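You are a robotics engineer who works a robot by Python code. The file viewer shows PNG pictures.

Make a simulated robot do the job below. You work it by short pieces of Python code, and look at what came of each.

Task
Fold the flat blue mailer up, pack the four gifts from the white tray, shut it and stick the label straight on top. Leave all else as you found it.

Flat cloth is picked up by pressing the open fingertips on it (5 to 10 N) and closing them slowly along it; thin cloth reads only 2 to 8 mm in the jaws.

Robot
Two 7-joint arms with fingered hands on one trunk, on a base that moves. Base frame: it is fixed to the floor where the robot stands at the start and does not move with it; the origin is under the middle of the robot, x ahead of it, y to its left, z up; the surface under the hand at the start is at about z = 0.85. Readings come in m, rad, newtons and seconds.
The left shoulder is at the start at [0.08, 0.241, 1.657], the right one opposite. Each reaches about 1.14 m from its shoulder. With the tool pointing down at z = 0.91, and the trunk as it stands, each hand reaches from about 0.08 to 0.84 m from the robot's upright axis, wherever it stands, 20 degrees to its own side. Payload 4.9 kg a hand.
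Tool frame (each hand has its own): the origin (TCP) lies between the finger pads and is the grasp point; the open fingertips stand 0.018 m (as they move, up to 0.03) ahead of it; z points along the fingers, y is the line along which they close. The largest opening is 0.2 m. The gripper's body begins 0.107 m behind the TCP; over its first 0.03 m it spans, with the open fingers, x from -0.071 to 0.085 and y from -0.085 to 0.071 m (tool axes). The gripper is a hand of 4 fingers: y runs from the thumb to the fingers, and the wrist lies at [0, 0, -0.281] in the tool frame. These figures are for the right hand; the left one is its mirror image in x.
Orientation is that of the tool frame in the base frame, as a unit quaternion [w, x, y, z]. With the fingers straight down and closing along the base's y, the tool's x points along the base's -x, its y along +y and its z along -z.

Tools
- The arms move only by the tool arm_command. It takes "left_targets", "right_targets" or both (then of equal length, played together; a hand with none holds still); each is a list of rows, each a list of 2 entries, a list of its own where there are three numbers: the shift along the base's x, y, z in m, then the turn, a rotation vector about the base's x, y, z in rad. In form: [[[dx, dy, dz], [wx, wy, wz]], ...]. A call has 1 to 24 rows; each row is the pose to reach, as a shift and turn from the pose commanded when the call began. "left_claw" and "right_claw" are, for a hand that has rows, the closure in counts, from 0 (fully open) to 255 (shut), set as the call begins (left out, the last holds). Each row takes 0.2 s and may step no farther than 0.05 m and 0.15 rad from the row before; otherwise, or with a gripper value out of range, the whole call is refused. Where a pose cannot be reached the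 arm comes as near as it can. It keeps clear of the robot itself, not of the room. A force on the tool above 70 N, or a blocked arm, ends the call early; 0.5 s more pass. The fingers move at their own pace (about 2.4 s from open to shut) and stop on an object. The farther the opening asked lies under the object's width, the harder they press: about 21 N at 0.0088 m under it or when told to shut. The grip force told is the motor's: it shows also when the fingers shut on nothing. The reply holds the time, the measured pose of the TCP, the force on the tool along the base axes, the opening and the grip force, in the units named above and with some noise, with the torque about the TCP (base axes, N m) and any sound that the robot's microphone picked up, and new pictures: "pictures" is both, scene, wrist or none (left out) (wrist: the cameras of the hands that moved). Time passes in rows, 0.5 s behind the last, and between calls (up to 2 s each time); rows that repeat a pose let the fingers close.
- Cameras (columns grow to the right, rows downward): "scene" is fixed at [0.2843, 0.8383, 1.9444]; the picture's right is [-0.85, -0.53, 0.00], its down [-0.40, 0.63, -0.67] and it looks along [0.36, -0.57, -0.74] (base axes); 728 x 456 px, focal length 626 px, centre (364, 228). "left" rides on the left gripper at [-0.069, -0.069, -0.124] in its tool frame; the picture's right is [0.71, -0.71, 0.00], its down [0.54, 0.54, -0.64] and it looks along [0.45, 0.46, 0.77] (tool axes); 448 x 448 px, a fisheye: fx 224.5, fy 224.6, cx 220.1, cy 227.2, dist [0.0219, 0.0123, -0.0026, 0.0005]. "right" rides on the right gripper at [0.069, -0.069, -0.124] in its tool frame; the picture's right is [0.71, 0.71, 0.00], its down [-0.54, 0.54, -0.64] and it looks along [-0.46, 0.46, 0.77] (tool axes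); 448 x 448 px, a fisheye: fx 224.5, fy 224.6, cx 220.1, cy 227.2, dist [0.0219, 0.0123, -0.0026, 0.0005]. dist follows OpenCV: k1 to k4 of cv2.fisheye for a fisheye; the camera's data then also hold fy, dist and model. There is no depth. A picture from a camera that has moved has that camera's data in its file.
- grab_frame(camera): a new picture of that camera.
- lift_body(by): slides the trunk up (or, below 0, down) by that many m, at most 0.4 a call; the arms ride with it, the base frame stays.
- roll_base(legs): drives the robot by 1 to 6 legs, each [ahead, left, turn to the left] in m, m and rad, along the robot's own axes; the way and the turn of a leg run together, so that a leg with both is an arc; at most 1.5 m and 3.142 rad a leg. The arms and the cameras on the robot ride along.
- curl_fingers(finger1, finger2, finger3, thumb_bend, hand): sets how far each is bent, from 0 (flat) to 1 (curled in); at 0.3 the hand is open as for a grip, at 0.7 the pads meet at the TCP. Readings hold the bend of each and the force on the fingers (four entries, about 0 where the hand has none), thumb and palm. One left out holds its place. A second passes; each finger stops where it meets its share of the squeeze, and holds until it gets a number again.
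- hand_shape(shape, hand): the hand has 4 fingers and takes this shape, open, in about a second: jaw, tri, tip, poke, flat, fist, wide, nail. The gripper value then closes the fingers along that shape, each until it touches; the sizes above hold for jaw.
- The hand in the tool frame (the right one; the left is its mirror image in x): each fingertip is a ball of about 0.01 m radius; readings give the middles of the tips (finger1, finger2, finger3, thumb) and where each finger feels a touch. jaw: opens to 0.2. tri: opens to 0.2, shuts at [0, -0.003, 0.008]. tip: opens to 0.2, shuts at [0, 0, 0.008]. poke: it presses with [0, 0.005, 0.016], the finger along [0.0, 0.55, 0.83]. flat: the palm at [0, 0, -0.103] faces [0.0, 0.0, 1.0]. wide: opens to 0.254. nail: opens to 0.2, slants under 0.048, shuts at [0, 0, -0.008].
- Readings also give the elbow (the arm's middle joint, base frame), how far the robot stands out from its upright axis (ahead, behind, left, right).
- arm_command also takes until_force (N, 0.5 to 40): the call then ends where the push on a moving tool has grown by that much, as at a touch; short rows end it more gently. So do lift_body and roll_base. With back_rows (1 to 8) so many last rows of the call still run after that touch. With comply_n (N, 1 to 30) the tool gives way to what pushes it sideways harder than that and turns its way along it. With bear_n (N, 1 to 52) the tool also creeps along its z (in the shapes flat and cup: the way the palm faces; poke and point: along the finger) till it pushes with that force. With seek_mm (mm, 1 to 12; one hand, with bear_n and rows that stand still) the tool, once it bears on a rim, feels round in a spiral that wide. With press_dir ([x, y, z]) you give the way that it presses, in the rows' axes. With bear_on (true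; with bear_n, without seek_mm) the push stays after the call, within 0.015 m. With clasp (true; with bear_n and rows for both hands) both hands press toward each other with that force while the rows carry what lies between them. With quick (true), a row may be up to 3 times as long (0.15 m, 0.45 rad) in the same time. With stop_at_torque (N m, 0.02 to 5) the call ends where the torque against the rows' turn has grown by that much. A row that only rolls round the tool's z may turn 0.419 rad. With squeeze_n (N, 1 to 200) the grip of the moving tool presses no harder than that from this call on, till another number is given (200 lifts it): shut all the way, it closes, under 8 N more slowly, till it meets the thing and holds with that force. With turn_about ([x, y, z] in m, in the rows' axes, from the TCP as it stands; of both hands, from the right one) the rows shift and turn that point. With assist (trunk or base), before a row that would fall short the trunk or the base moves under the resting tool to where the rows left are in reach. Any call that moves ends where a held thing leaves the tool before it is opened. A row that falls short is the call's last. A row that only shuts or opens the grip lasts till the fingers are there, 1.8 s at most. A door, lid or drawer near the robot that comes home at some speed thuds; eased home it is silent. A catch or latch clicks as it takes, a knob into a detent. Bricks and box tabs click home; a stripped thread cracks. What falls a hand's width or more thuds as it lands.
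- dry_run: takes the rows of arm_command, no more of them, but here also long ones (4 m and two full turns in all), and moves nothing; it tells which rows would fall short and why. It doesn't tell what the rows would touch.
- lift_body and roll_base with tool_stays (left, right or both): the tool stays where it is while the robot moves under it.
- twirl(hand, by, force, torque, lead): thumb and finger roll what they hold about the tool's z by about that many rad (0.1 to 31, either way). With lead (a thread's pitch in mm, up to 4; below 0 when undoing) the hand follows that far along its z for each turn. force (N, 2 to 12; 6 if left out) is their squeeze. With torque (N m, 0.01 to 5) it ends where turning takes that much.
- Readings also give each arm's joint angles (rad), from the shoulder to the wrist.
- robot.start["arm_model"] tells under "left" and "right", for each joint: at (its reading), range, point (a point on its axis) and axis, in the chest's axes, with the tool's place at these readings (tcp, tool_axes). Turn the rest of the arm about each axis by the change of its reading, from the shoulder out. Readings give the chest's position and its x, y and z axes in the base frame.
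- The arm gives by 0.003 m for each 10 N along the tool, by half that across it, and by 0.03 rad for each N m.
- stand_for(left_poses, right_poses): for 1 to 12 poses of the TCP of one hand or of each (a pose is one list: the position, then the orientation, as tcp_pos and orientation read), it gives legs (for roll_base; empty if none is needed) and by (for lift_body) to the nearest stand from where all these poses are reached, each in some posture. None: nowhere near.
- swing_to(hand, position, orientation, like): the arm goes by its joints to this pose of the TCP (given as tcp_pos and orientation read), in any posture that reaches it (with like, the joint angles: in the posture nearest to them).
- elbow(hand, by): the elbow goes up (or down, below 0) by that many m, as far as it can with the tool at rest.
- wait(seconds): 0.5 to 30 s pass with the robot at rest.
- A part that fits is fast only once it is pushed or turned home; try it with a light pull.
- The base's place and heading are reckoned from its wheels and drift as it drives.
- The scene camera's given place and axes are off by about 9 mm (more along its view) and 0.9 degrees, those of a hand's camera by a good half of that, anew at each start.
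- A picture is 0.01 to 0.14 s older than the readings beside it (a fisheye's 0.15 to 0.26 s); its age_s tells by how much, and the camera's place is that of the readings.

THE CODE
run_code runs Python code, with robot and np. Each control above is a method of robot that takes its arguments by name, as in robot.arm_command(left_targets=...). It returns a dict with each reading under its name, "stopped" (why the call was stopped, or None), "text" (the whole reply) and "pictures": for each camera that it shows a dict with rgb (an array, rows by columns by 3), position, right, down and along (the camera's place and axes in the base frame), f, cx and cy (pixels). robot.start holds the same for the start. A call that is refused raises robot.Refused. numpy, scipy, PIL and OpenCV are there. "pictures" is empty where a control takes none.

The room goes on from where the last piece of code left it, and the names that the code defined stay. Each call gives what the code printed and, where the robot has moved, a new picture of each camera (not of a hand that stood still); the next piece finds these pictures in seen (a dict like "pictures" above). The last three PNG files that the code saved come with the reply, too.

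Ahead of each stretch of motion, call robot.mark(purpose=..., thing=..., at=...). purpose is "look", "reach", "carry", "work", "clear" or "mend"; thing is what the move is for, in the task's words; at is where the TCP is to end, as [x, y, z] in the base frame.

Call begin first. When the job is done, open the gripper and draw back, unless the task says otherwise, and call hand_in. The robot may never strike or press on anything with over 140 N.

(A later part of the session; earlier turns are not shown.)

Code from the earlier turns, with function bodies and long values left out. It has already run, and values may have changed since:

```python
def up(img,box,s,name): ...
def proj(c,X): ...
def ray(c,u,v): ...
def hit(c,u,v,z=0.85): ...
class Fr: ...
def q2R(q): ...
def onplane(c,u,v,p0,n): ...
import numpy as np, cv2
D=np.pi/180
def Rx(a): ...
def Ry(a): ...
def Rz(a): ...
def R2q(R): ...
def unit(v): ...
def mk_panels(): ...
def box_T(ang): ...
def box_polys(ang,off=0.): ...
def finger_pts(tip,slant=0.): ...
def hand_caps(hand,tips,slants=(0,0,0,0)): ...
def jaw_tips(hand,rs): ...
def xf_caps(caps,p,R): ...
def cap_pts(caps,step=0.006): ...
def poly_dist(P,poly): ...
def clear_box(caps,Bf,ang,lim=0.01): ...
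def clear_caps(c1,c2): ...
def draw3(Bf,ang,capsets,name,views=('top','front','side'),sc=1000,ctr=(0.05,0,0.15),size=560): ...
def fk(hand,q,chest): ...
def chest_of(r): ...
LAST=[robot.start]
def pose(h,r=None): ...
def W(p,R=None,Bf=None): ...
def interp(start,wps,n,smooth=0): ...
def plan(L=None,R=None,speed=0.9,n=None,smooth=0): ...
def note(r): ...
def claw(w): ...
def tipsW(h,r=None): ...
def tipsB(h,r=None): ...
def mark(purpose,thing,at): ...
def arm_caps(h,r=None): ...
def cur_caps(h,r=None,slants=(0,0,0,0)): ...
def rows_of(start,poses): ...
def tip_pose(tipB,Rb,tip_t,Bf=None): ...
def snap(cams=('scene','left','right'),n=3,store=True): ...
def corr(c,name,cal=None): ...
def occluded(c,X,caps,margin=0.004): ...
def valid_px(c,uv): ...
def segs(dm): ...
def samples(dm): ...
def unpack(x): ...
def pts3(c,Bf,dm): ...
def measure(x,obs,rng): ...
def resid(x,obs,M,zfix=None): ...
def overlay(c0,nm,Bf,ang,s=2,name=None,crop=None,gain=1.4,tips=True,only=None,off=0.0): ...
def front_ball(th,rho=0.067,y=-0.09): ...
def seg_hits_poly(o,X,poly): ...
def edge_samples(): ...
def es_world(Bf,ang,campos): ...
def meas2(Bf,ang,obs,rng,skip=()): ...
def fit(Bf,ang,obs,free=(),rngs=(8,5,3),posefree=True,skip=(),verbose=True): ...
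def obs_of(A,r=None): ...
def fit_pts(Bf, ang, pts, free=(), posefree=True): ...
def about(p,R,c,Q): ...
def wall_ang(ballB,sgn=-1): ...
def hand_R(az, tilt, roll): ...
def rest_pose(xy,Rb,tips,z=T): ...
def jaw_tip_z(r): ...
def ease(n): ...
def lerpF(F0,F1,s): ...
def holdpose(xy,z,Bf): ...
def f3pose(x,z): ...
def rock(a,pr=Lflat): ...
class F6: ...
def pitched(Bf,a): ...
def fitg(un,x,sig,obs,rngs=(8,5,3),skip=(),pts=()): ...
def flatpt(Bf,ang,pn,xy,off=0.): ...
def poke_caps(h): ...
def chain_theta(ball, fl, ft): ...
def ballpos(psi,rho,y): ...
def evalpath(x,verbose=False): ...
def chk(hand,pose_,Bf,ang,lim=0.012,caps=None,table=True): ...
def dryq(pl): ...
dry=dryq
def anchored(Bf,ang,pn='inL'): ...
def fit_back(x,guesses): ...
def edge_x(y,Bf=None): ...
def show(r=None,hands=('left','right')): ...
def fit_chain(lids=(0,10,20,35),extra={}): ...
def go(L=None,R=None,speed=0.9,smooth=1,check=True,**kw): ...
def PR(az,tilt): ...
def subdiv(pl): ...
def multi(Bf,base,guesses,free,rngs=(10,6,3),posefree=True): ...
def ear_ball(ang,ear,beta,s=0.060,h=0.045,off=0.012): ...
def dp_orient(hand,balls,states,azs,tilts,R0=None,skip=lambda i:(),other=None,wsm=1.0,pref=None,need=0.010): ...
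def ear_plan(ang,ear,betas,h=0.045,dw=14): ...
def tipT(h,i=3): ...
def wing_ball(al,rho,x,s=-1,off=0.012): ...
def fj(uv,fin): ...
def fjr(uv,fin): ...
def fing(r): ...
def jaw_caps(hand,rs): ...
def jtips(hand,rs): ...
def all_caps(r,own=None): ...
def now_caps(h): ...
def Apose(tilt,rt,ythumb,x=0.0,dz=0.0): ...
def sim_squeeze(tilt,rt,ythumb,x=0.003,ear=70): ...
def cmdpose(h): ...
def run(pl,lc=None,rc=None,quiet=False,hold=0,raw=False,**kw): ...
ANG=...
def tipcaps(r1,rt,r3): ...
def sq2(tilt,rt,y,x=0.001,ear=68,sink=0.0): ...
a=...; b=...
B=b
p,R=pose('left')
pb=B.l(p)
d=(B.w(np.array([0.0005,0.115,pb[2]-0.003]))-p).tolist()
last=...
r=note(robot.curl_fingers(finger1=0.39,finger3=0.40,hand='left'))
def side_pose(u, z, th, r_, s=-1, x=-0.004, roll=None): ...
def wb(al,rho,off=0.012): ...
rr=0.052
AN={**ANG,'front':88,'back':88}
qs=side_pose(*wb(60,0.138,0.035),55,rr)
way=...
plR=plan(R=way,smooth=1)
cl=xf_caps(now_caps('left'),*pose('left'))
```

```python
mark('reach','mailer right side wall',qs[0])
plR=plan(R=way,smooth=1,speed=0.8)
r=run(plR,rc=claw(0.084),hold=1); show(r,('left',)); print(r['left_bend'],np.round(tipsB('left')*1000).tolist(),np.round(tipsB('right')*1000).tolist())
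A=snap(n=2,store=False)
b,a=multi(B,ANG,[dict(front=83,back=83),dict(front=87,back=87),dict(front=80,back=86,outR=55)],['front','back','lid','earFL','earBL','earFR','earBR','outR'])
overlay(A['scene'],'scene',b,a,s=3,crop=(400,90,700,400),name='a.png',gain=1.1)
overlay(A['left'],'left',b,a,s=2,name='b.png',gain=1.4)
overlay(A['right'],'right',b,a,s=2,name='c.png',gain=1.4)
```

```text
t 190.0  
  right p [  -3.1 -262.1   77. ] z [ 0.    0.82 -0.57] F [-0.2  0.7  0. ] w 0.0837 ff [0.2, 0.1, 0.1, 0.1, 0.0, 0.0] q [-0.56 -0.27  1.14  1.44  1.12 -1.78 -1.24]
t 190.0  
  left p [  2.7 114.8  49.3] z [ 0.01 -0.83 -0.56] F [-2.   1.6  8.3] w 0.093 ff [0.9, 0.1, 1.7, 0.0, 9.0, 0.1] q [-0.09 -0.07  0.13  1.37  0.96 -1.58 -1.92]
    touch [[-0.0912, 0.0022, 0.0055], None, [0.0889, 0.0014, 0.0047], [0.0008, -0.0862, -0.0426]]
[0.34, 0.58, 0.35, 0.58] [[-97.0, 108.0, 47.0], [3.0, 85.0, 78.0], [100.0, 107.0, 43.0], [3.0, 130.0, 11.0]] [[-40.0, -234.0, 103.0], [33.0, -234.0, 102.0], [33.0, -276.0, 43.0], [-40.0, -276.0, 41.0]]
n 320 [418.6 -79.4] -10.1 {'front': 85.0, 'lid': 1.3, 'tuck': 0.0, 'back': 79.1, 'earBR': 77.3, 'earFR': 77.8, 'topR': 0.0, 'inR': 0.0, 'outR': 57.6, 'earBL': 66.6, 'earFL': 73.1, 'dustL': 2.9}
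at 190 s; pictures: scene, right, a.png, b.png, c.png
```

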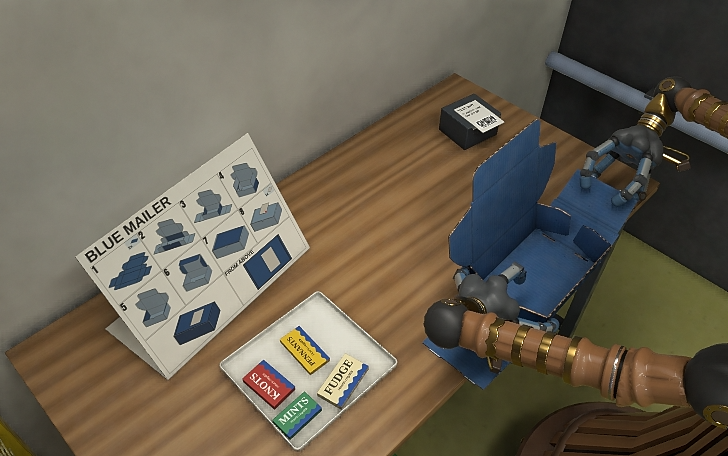

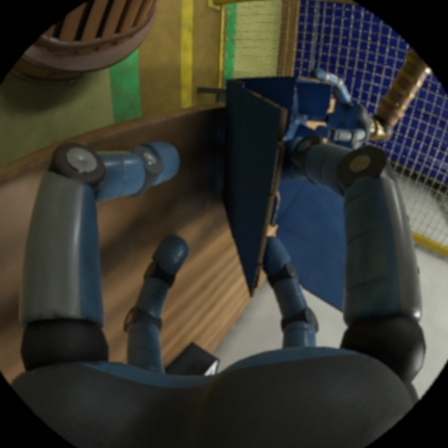

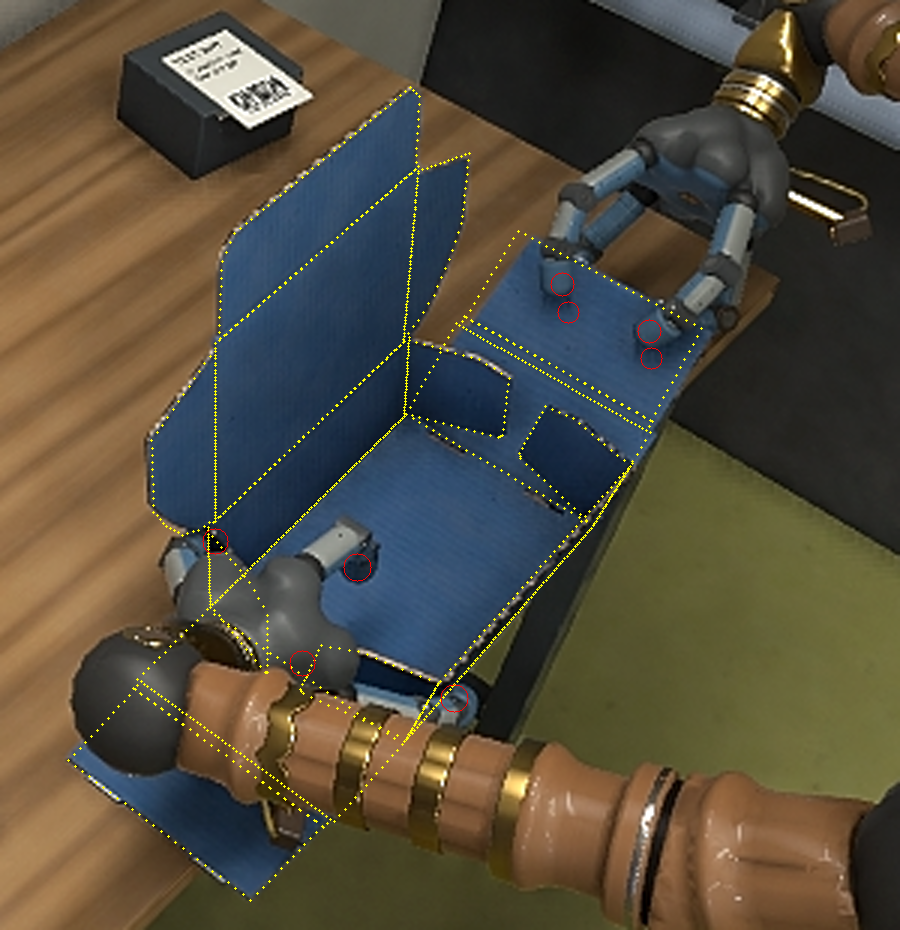

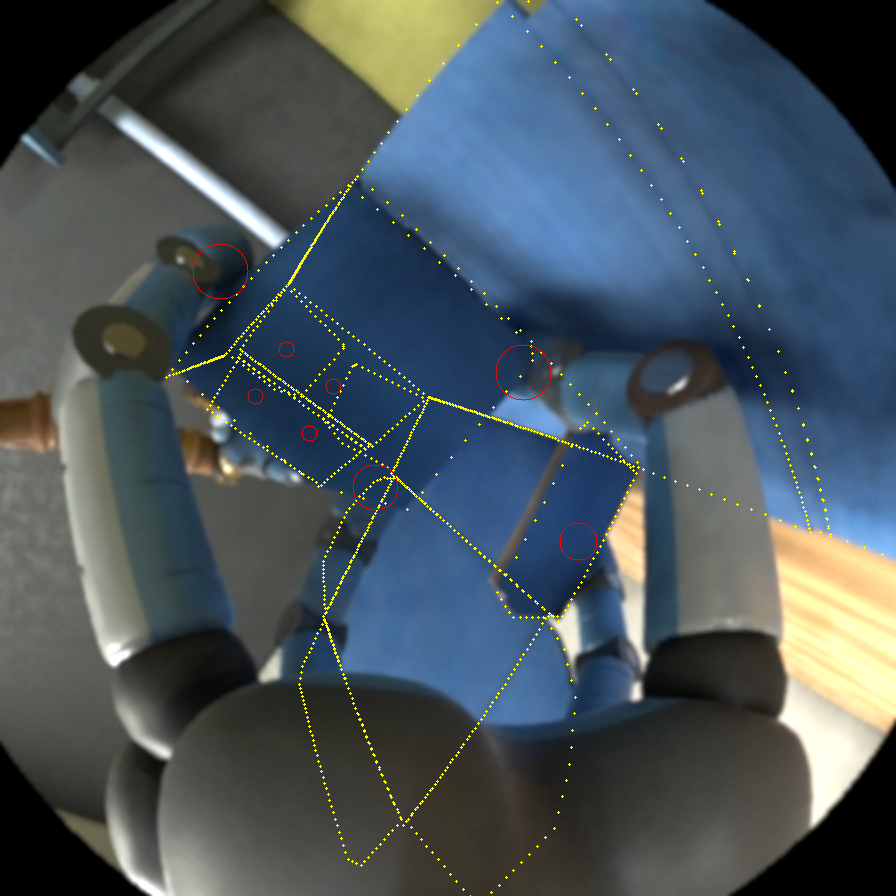

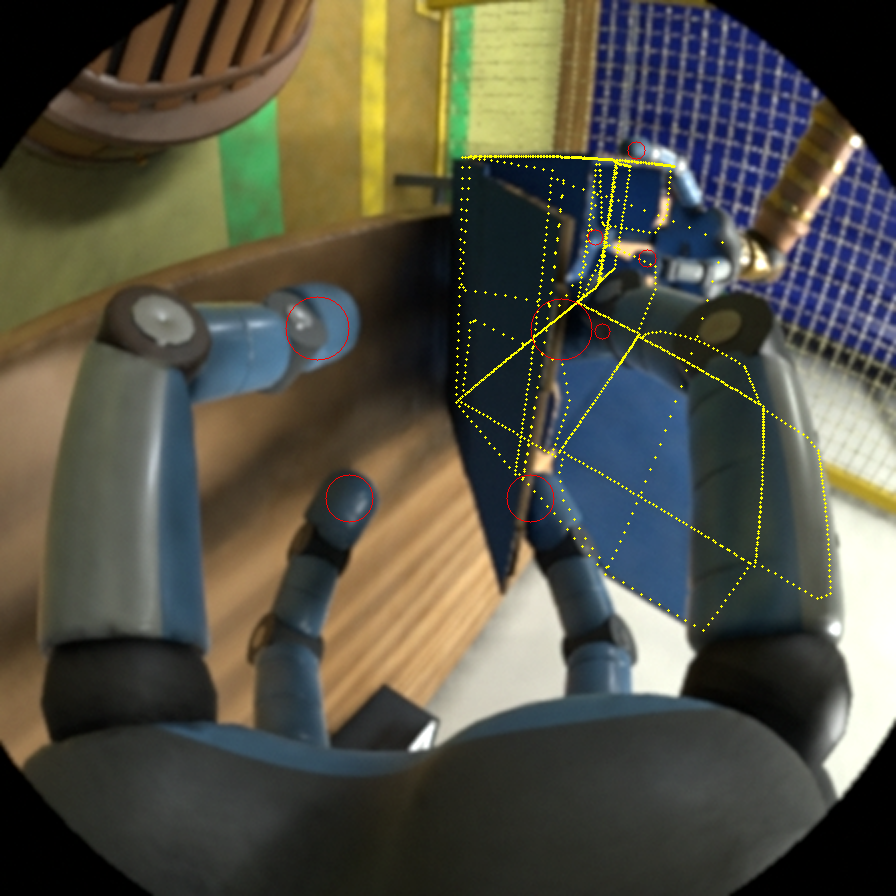

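```python
B=b; ANG.update(a)
b,a=multi(B,ANG,[dict(outR=35),dict(outR=40),dict(outR=45),dict(outR=30)],['front','back','lid','earFR','earBR','outR','inR'])
overlay(A['scene'],'scene',b,a,s=4,crop=(490,90,700,300),name='a.png',gain=1.1)
overlay(A['right'],'right',b,a,s=2,name='c.png',gain=1.6)
print(chk('right',pose('right'),b,a,caps=now_caps('right'),lim=0.03))
```

```text
n 361 [418.9 -78.8] -10.1 {'front': 84.1, 'lid': 1.1, 'tuck': 0.0, 'back': 79.3, 'earBR': 76.4, 'earFR': 77.4, 'topR': 0.0, 'inR': 5.0, 'outR': 38.0, 'earBL': 66.6, 'earFL': 73.1, 'dustL': 2.9}
{'inR': (-1.9, 6)}
at 190 s; pictures: a.png, c.png
```

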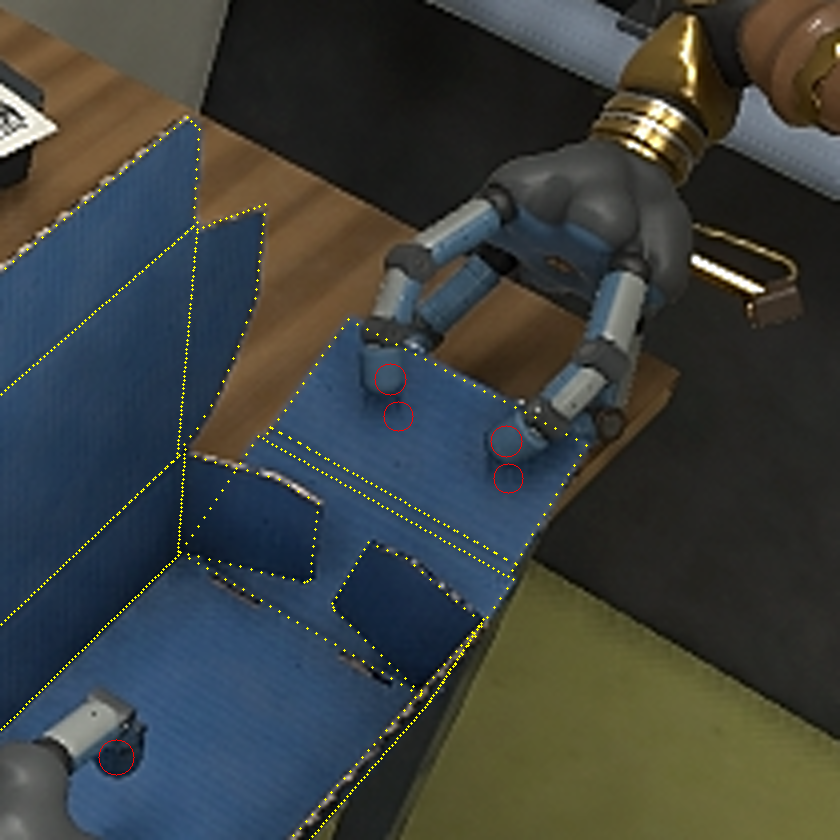

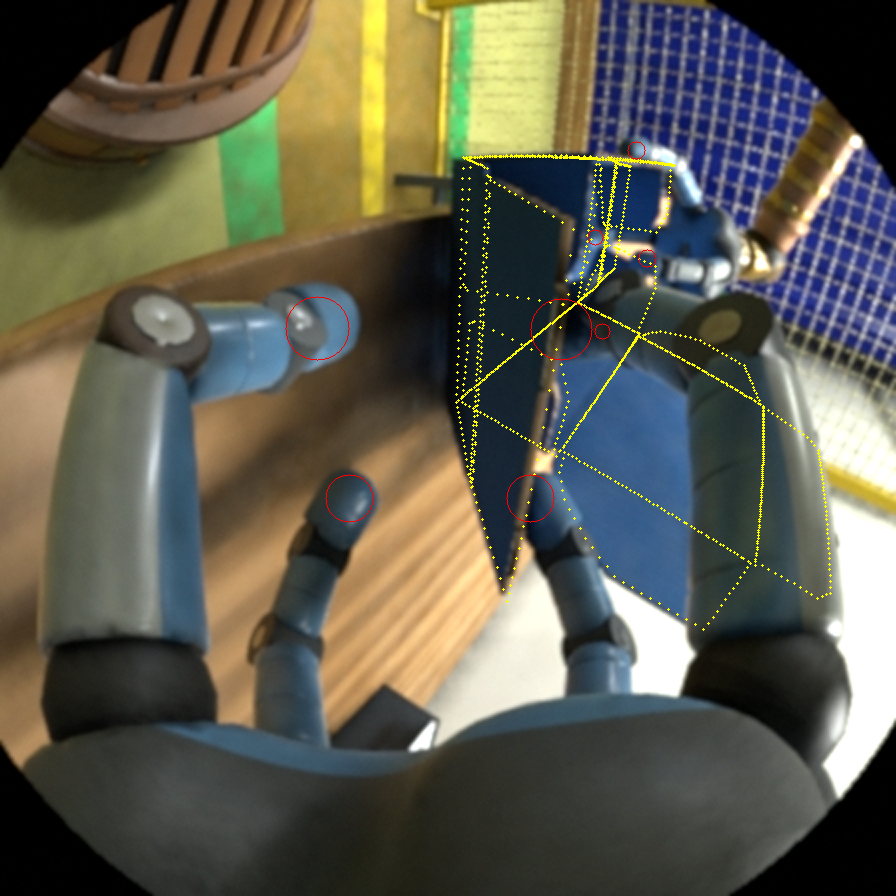

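```python
B=b; ANG.update(a)
r=note(robot.curl_fingers(finger1=0.405,finger3=0.445,hand='left'))
way=[side_pose(u/1000,z/1000,t,rr) for u,z,t in [(128,128,55),(150,132,56),(155,108,58),(138,92,60)]]
mark('mend','mailer right side wall',way[-1][0])
r=go(R=way,speed=0.55,hold=1); show(r,('left',)); print(r['left_bend'],np.round(tipsB('left')*1000).tolist(),np.round(tipsB('right')*1000).tolist())
A=snap(n=2,store=False)
b,a=multi(B,ANG,[dict(front=87,back=87,outR=40),dict(front=87,back=84,outR=45),dict(front=87,back=90,outR=50)],['front','back','lid','earFR','earBR','outR','inR'])
overlay(A['scene'],'scene',b,a,s=3,crop=(400,90,700,400),name='a.png',gain=1.1)
overlay(A['right'],'right',b,a,s=2,name='c.png',gain=1.6)
```

```text
DRY ['every row is in reach']
t 192.3  
  right p [  -4.5 -292.4   65.8] z [-0.    0.87 -0.5 ] F [-0.6 -4.2  2.4] w 0.0832 ff [2.7, 1.7, 0.0, 0.0, 0.0, 0.0] q [-0.89 -0.37  1.35  1.27  1.33 -1.72 -1.3 ]
    touch [[0.05, 0.0055, 0.0194], [0.0045, 0.0505, 0.019], None, None]
t 192.3  
  left p [  3.3 113.7  49.5] z [ 0.01 -0.83 -0.56] F [0.1 3.2 9.2] w 0.0874 ff [2.1, 0.0, 3.2, 0.1, 10.3, 0.1] q [-0.09 -0.07  0.13  1.37  0.96 -1.59 -1.92]
    touch [[-0.0859, -0.0003, 0.0067], None, [0.0864, 0.0008, 0.008], [-0.0003, -0.0483, 0.0126]]
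[0.36, 0.58, 0.36, 0.59] [[-91.0, 106.0, 45.0], [3.0, 84.0, 78.0], [97.0, 107.0, 45.0], [3.0, 129.0, 10.0]] [[-41.0, -268.0, 92.0], [32.0, -268.0, 93.0], [31.0, -303.0, 31.0], [-41.0, -304.0, 29.0]]
n 319 [418.8 -78.7] -10.4 {'front': 86.8, 'lid': 1.4, 'tuck': 0.0, 'back': 81.8, 'earBR': 90.8, 'earFR': 92.9, 'topR': 0.0, 'inR': -0.6, 'outR': 42.0, 'earBL': 66.6, 'earFL': 73.1, 'dustL': 2.9}
at 192 s; pictures: scene, right, left, a.png, c.png
```

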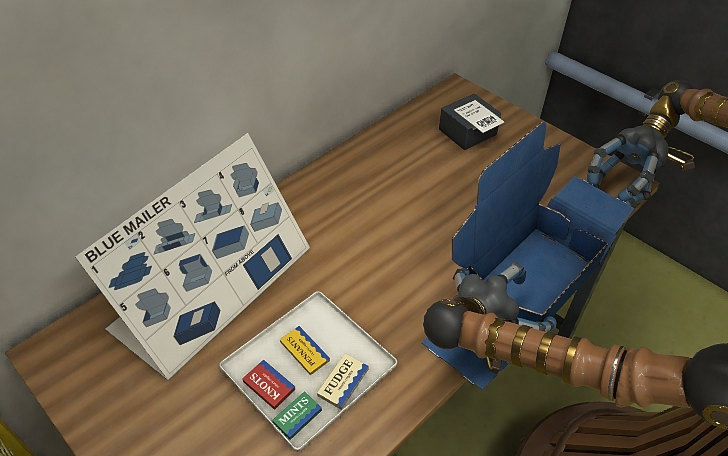

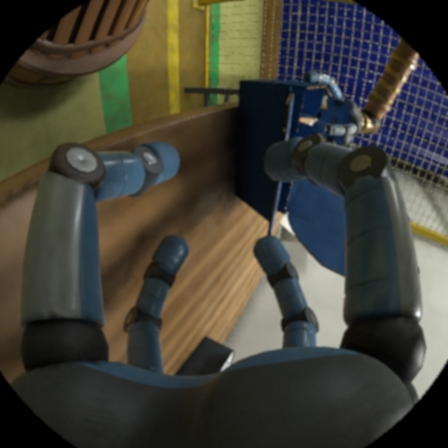

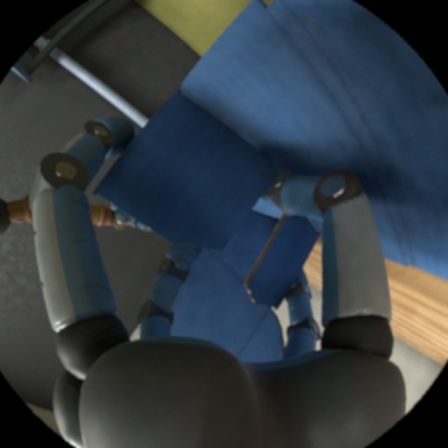

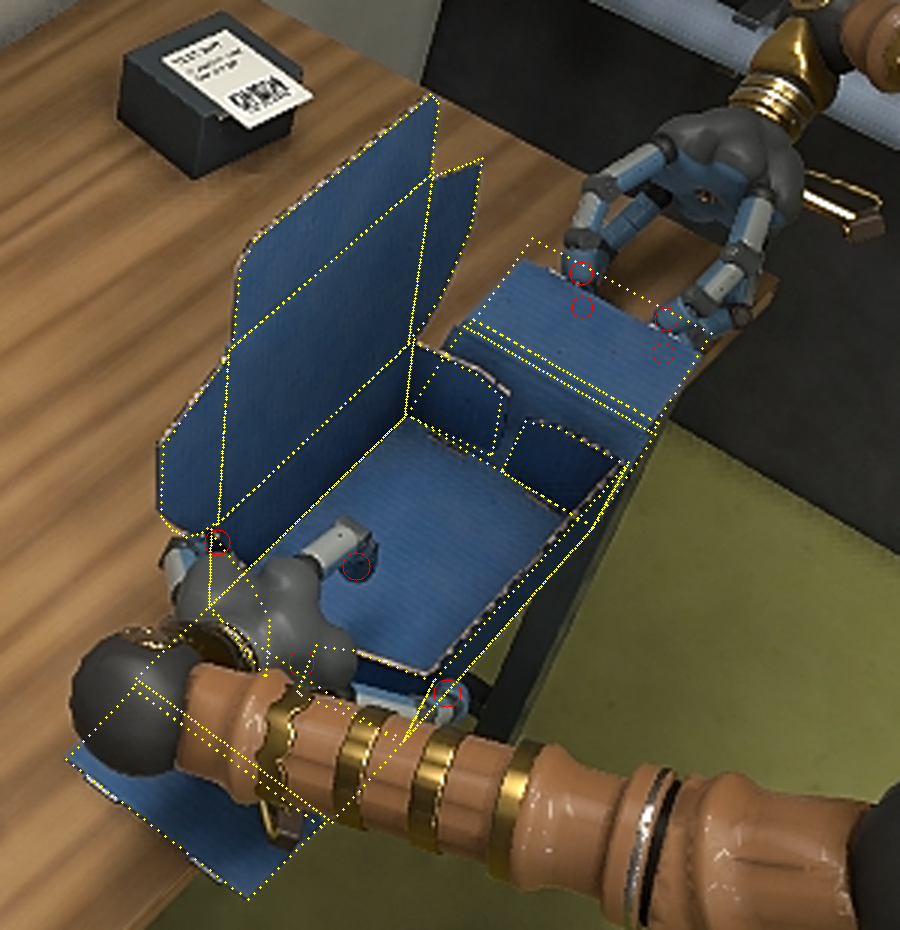

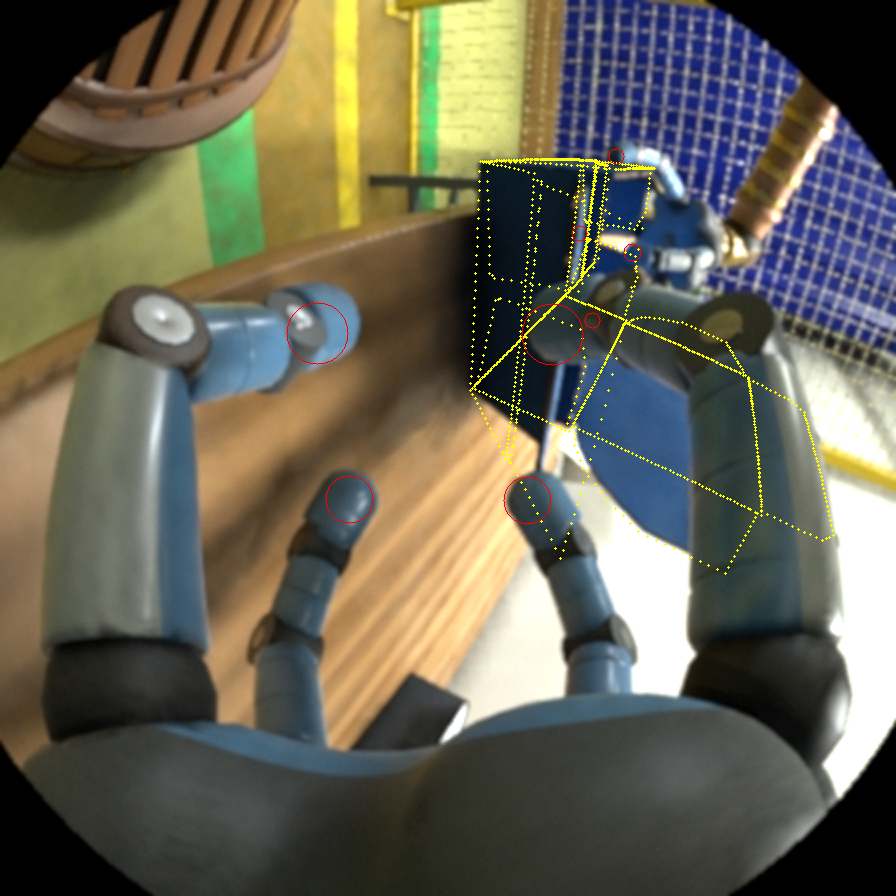

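```python
b,a=multi(B,{**ANG,'earBR':85,'earFR':85},[dict(front=90,back=85,outR=o,topR=t,inR=i) for o,t,i in[(55,-20,-25),(50,-20,-20),(60,-30,-30),(45,-15,-15)]],['front','back','lid','earFR','earBR','outR','inR'])
overlay(A['scene'],'scene',b,a,s=4,crop=(490,90,700,300),name='a.png',gain=1.1)
overlay(A['right'],'right',b,a,s=2,name='c.png',gain=2.2)
up(A['scene']['rgb'],(520,140,680,300),6,'b.png')
p,R=pose('right'); print([np.round(b.l(p+R@np.array(t))*1000) for t in LAST[0]['right_touch'] if t is not None])
print({k:np.round(v*1000).tolist() for k,v in box_polys(a).items() if k in('outR','inR')})
```

```text
n 372 [418.4 -78.7] -10.5 {'front': 87.2, 'lid': 1.8, 'tuck': 0.0, 'back': 81.5, 'earBR': 92.0, 'earFR': 93.6, 'topR': -20.0, 'inR': -30.4, 'outR': 62.5, 'earBL': 66.6, 'earFL': 73.1, 'dustL': 2.9}
[array([ -34., -256.,   90.]), array([  30., -256.,   90.])]
{'outR': [[-82.0, -131.0, 2.0], [82.0, -131.0, 2.0], [82.0, -169.0, 74.0], [-82.0, -169.0, 74.0]], 'inR': [[-78.0, -175.0, 80.0], [78.0, -175.0, 80.0], [75.0, -249.0, 95.0], [-75.0, -249.0, 95.0]]}
at 192 s; pictures: a.png, c.png, b.png
```

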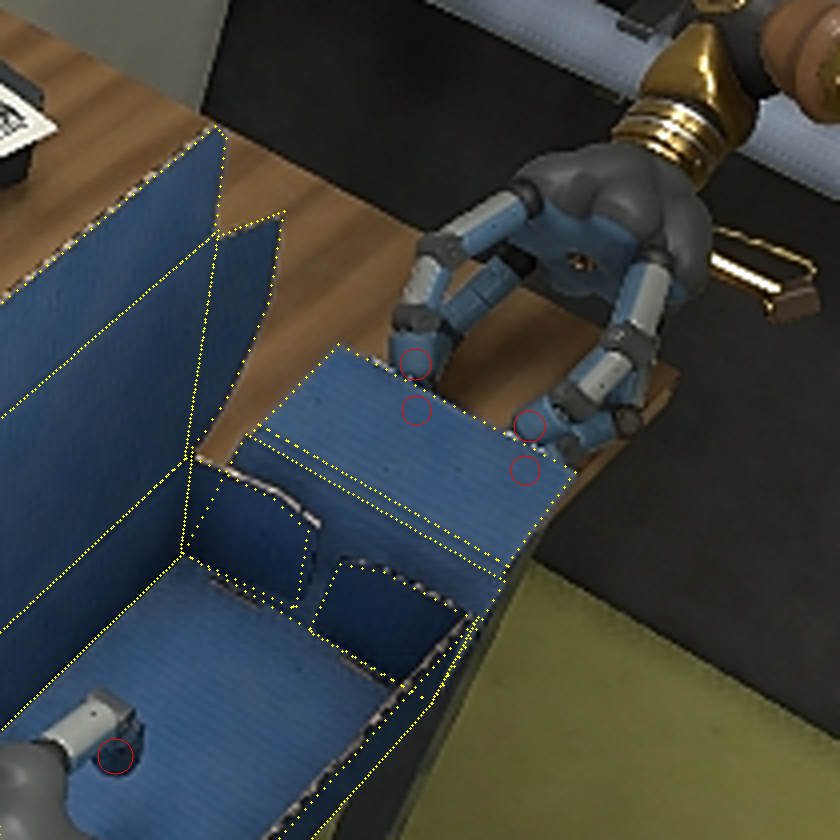

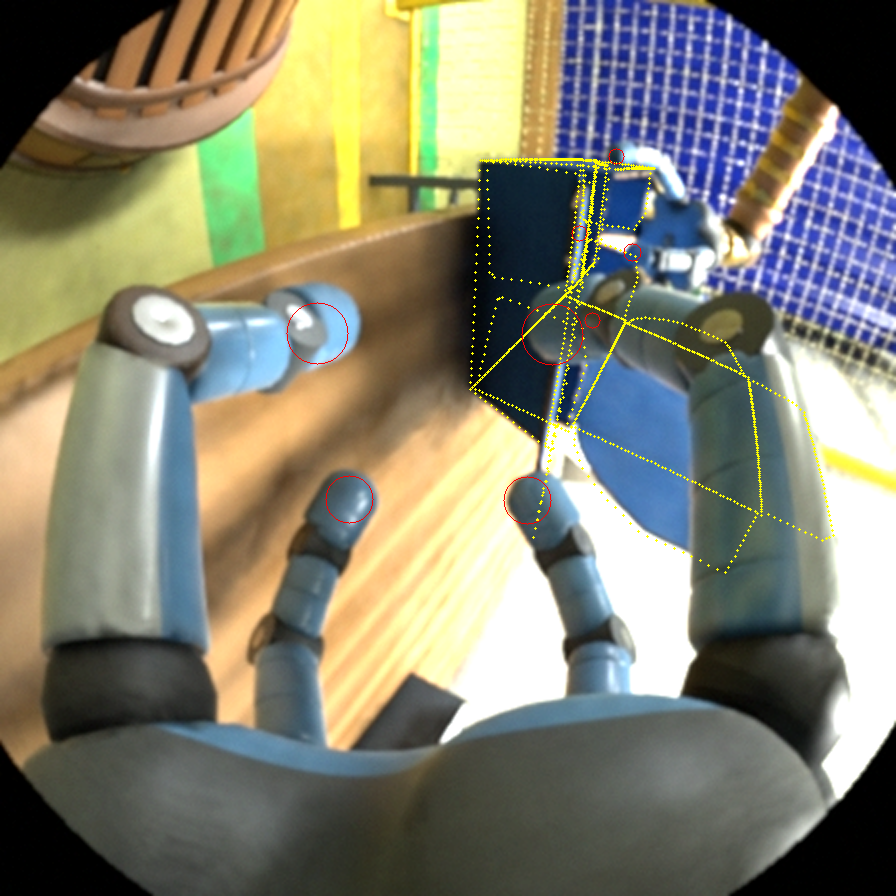

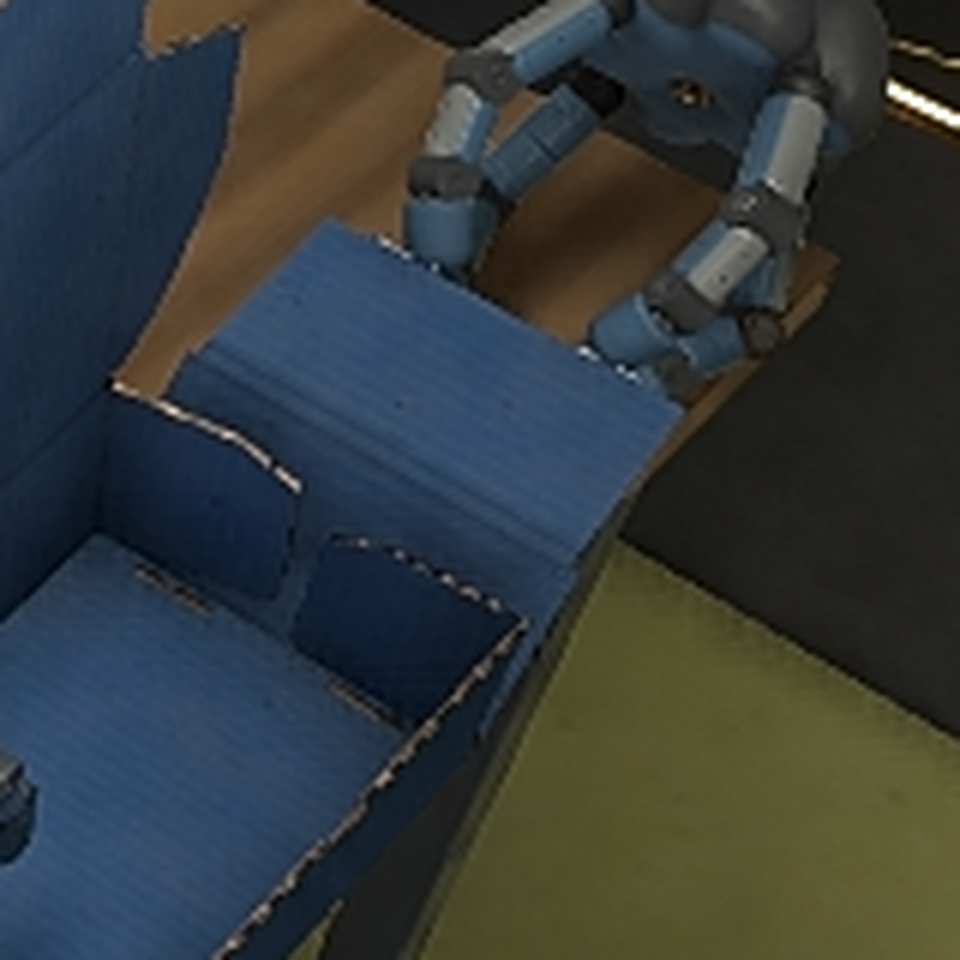

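```python
B=b; ANG.update(a)
way=[side_pose(0.140,0.091,68,0.046),side_pose(0.142,0.089,77,0.040)]
print(chk('right',way[-1],B,{},caps=jaw_caps('right',0.052),lim=0.03))
pl=plan(R=way,n=4); assert dry(pl)
r=run(pl,rc=claw(0.06),hold=1); show(r,('left',)); print(np.round(tipsB('right')*1000).tolist())
A=snap(n=2,store=False)
b,a=multi(B,ANG,[dict(outR=o,topR=t,inR=i) for o,t,i in[(55,-15,-15),(45,-15,-10),(60,-20,-20),(40,-10,-10)]],['front','back','lid','earFR','earBR','outR','inR'])
overlay(A['scene'],'scene',b,a,s=4,crop=(490,90,700,300),name='a.png',gain=1.1)
overlay(A['right'],'right',b,a,s=2,name='c.png',gain=2.0)
```

```text
{'inR': (7.7, 10), 'table': (6.9, 8)}
DRY ['every row is in reach']
t 194.4  
  right p [  -5.3 -285.8   64.3] z [ 0.    0.97 -0.23] F [ 0.3  0.3 -0.1] w 0.0608 ff [0.0, 0.0, 0.0, 0.0, 0.1, 0.1] q [-1.25 -0.39  1.62  0.9   1.57 -1.81 -1.5 ]
t 194.4  
  left p [  3.  113.5  49.5] z [ 0.02 -0.83 -0.56] F [-0.1  3.4  8.9] w 0.0874 ff [2.0, 0.1, 3.0, 0.0, 10.9, 0.1] q [-0.09 -0.07  0.13  1.37  0.96 -1.59 -1.92]
    touch [[-0.0857, -0.0006, 0.0067], None, [0.0864, 0.0003, 0.0082], [0.0002, -0.048, 0.0137]]
[[-33.0, -271.0, 90.0], [23.0, -272.0, 89.0], [23.0, -285.0, 35.0], [-34.0, -285.0, 35.0]]
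n 353 [418.4 -78.9] -10.5 {'front': 87.2, 'lid': 1.9, 'tuck': 0.0, 'back': 81.5, 'earBR': 88.3, 'earFR': 93.2, 'topR': -20.0, 'inR': -4.0, 'outR': 57.5, 'earBL': 66.6, 'earFL': 73.1, 'dustL': 2.9}
at 194 s; pictures: scene, right, a.png, c.png
```

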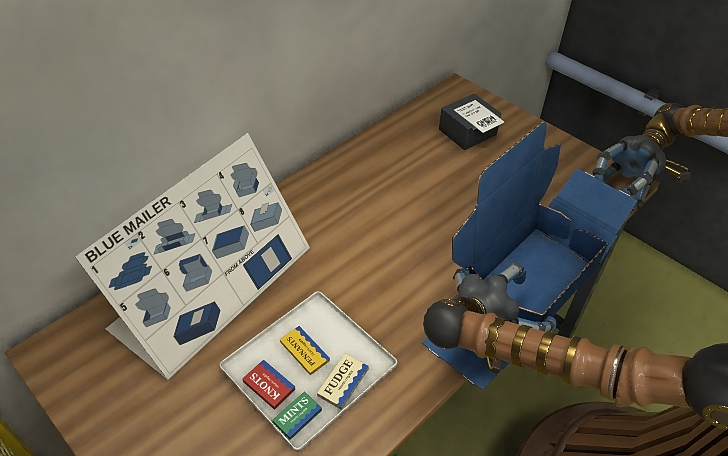

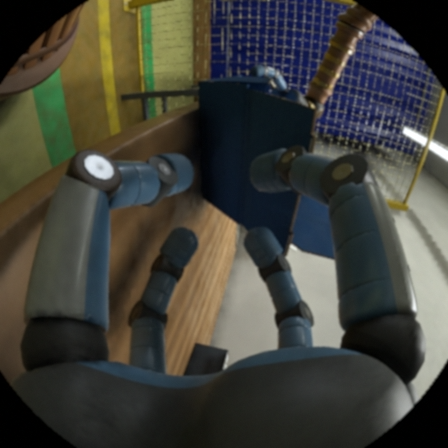

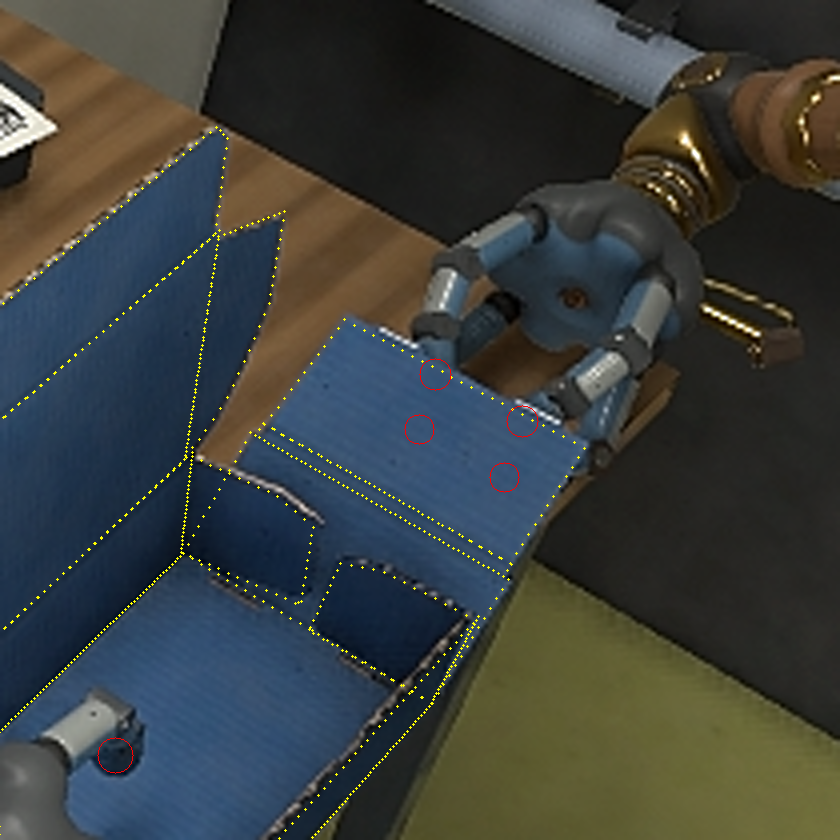

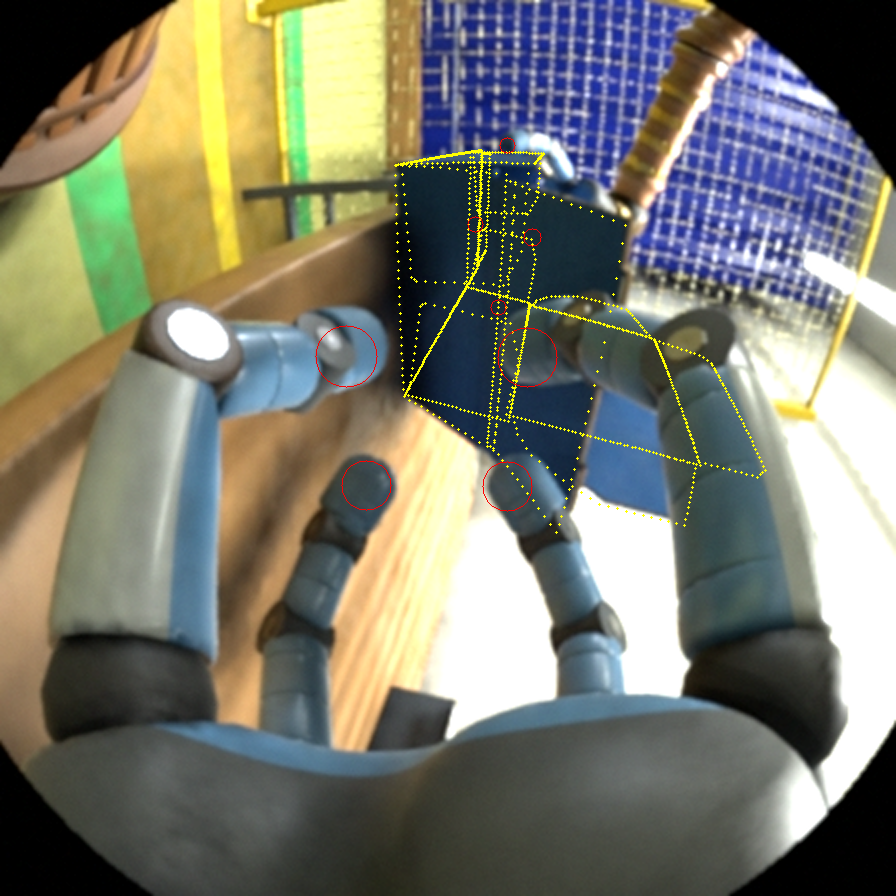

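```python
B=b; ANG.update(a)
overlay(A['scene'],'scene',B,ANG,s=7,crop=(500,200,630,330),name='a.png',gain=1.2,only=('front','base','earFR','earFL','earBR','back'),tips=False)
overlay(A['right'],'right',B,ANG,s=7,crop=(180,50,320,130),name='b.png',gain=1.6,only=('front','base','outR'),tips=True)
overlay(A['left'],'left',B,ANG,s=2,name='c.png',gain=1.6,only=('front','base','earFL','earBL','back','outL','dustL','lid'),tips=True)
for g in [dict(front=91,back=82),dict(front=93,back=80),dict(front=89,back=84)]:
    multi(B,ANG,[g],['front','back','lid','earFR','earBR','earFL','earBL'],rngs=(4,3,2))
```

```text
n 358 [418.4 -78.9] -10.5 {'front': 87.1, 'lid': 1.9, 'tuck': 0.0, 'back': 81.5, 'earBR': 88.4, 'earFR': 93.6, 'topR': -20.0, 'inR': -4.0, 'outR': 57.5, 'earBL': 67.8, 'earFL': 68.5, 'dustL': 2.9}
n 365 [418.5 -79.6] -10.5 {'front': 87.1, 'lid': 0.6, 'tuck': 0.0, 'back': 81.9, 'earBR': 88.8, 'earFR': 93.6, 'topR': -20.0, 'inR': -4.0, 'outR': 57.5, 'earBL': 67.5, 'earFL': 67.6, 'dustL': 2.9}
n 351 [418.5 -78.8] -10.5 {'front': 87.2, 'lid': 1.9, 'tuck': 0.0, 'back': 81.6, 'earBR': 88.2, 'earFR': 93.6, 'topR': -20.0, 'inR': -4.0, 'outR': 57.5, 'earBL': 67.9, 'earFL': 68.8, 'dustL': 2.9}
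at 194 s; pictures: a.png, b.png, c.png
```

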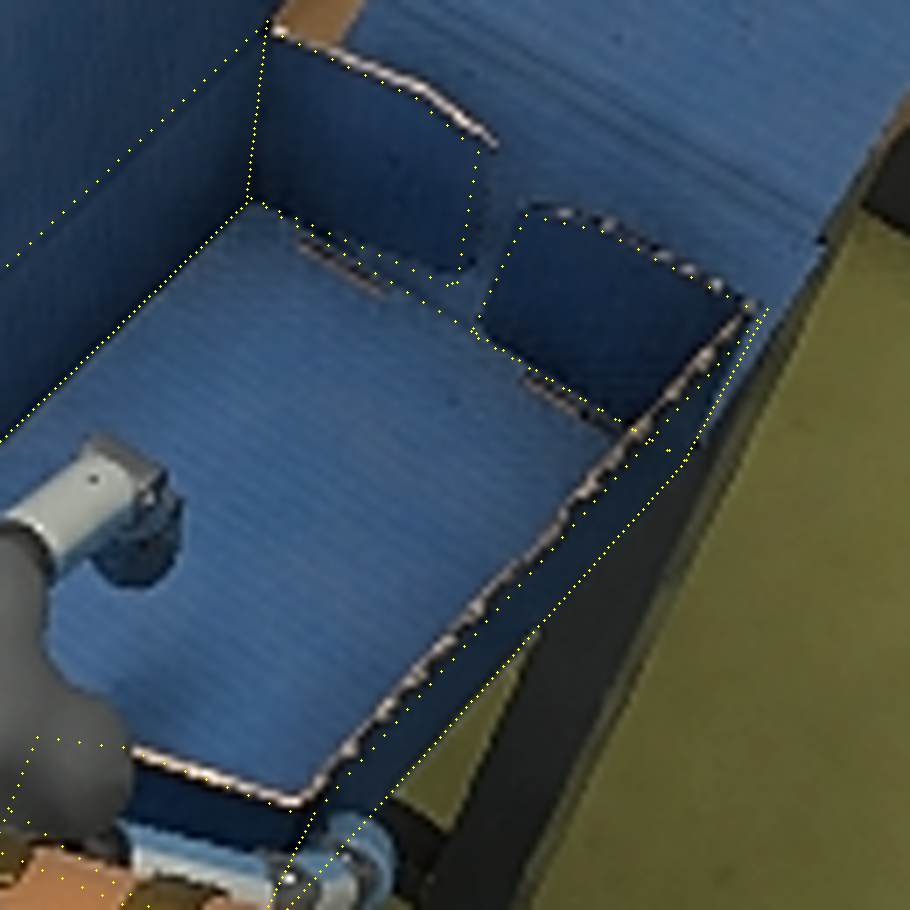

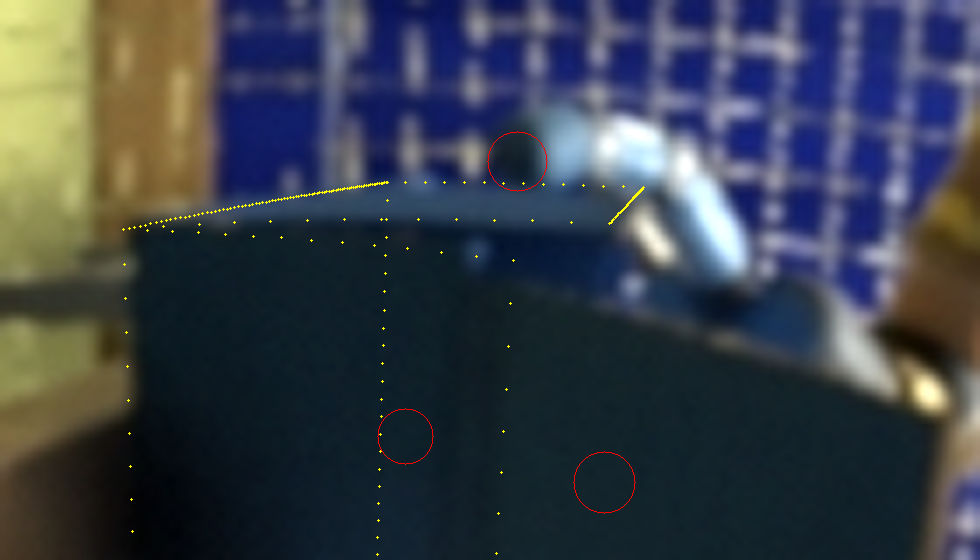

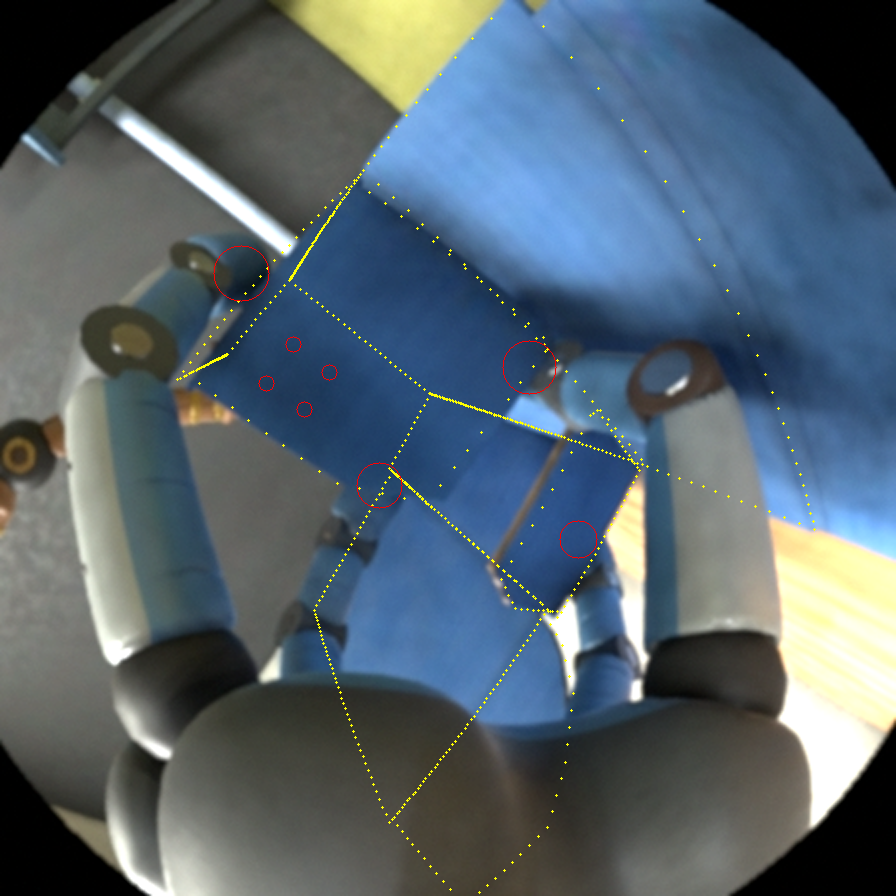

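```python
r=note(robot.curl_fingers(finger3=0.475,hand='left')); print(r['left_bend'],r['left_finger forces'],np.round(tipsB('left')*1000).tolist())
def wing_state(o,kink=0): return {**ANG,'outR':o,'topR':kink/2,'inR':kink/2}
pts=[(122,90,77,0.04),(104,102,72,0.043),(82,116,63,0.047),(58,128,52,0.05),(34,136,41,0.052),(18,138,35,0.052)]
way=[side_pose(u/1000,z/1000,t,r_) for u,z,t,r_ in pts]
mark('work','mailer right side wall',way[-1][0])
pl=plan(R=way[:3],n=5); assert dry(plan(R=way))
r=run(pl,rc=claw(0.07),quiet=True); show(r,('right',))
pl=plan(R=way[3:],n=6)
r=run(pl,rc=claw(0.084),hold=1); show(r,('left',)); print(np.round(tipsB('right')*1000).tolist(),np.round(tipsB('left')*1000).tolist())
A=snap(n=2,store=False)
ANG['front']=90
b,a=multi(B,{**ANG,'topR':0},[dict(outR=o,inR=i,back=86,earFR=90,earBR=90) for o,i in[(88,-5),(88,5),(85,10),(90,15)]],['front','back','lid','outR','inR'])
overlay(A['scene'],'scene',b,a,s=4,crop=(440,90,700,330),name='a.png',gain=1.1)
overlay(A['right'],'right',b,a,s=2,name='c.png',gain=1.8)
```

```text
[0.36, 0.58, 0.37, 0.59] [2.3, 0.1, 5.5, 0.1, 12.6, 0.0] [[-91.0, 106.0, 45.0], [3.0, 84.0, 78.0], [97.0, 107.0, 45.0], [3.0, 129.0, 10.0]]
DRY ['every row is in reach']
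t 196.8  
  right p [  -4.9 -236.1   90. ] z [-0.01  0.89 -0.46] F [ 0.2 -0.7 -0.5] w 0.0702 ff [0.0, 0.3, 0.1, 0.0, 0.0, 0.0] q [-0.74 -0.39  1.11  1.41  1.4  -1.66 -1.2 ]
t 198.5  
  right p [  -3.6 -183.3  123.4] z [ 0.01  0.58 -0.81] F [0.  0.  0.2] w 0.0842 ff [0.2, 0.3, 0.0, 0.1, 0.0, 0.0] q [-0.64 -0.52  0.76  1.94  0.97 -1.46 -0.7 ]
    touch [None, [0.006, 0.077, -0.0059], None, None]
t 198.5  
  left p [  3.2 113.5  49.5] z [ 0.02 -0.83 -0.56] F [-0.7  2.9  8.4] w 0.0873 ff [2.0, 0.0, 5.3, 0.0, 13.4, 0.0] q [-0.09 -0.07  0.13  1.36  0.96 -1.59 -1.92]
    touch [[-0.0863, 0.0006, 0.0069], None, [0.0854, 0.0013, 0.0097], [-0.0003, -0.0483, 0.0124]]
[[-40.0, -149.0, 137.0], [33.0, -149.0, 138.0], [33.0, -209.0, 96.0], [-39.0, -208.0, 96.0]] [[-91.0, 105.0, 45.0], [3.0, 84.0, 78.0], [97.0, 107.0, 45.0], [3.0, 128.0, 10.0]]
n 347 [418.2 -79. ] -10.5 {'front': 87.5, 'lid': 1.8, 'tuck': 0.0, 'back': 82.5, 'earBR': 90.0, 'earFR': 90.0, 'topR': 0.0, 'inR': -4.8, 'outR': 90.7, 'earBL': 66.6, 'earFL': 73.1, 'dustL': 2.9}
at 199 s; pictures: scene, right, a.png, c.png
```

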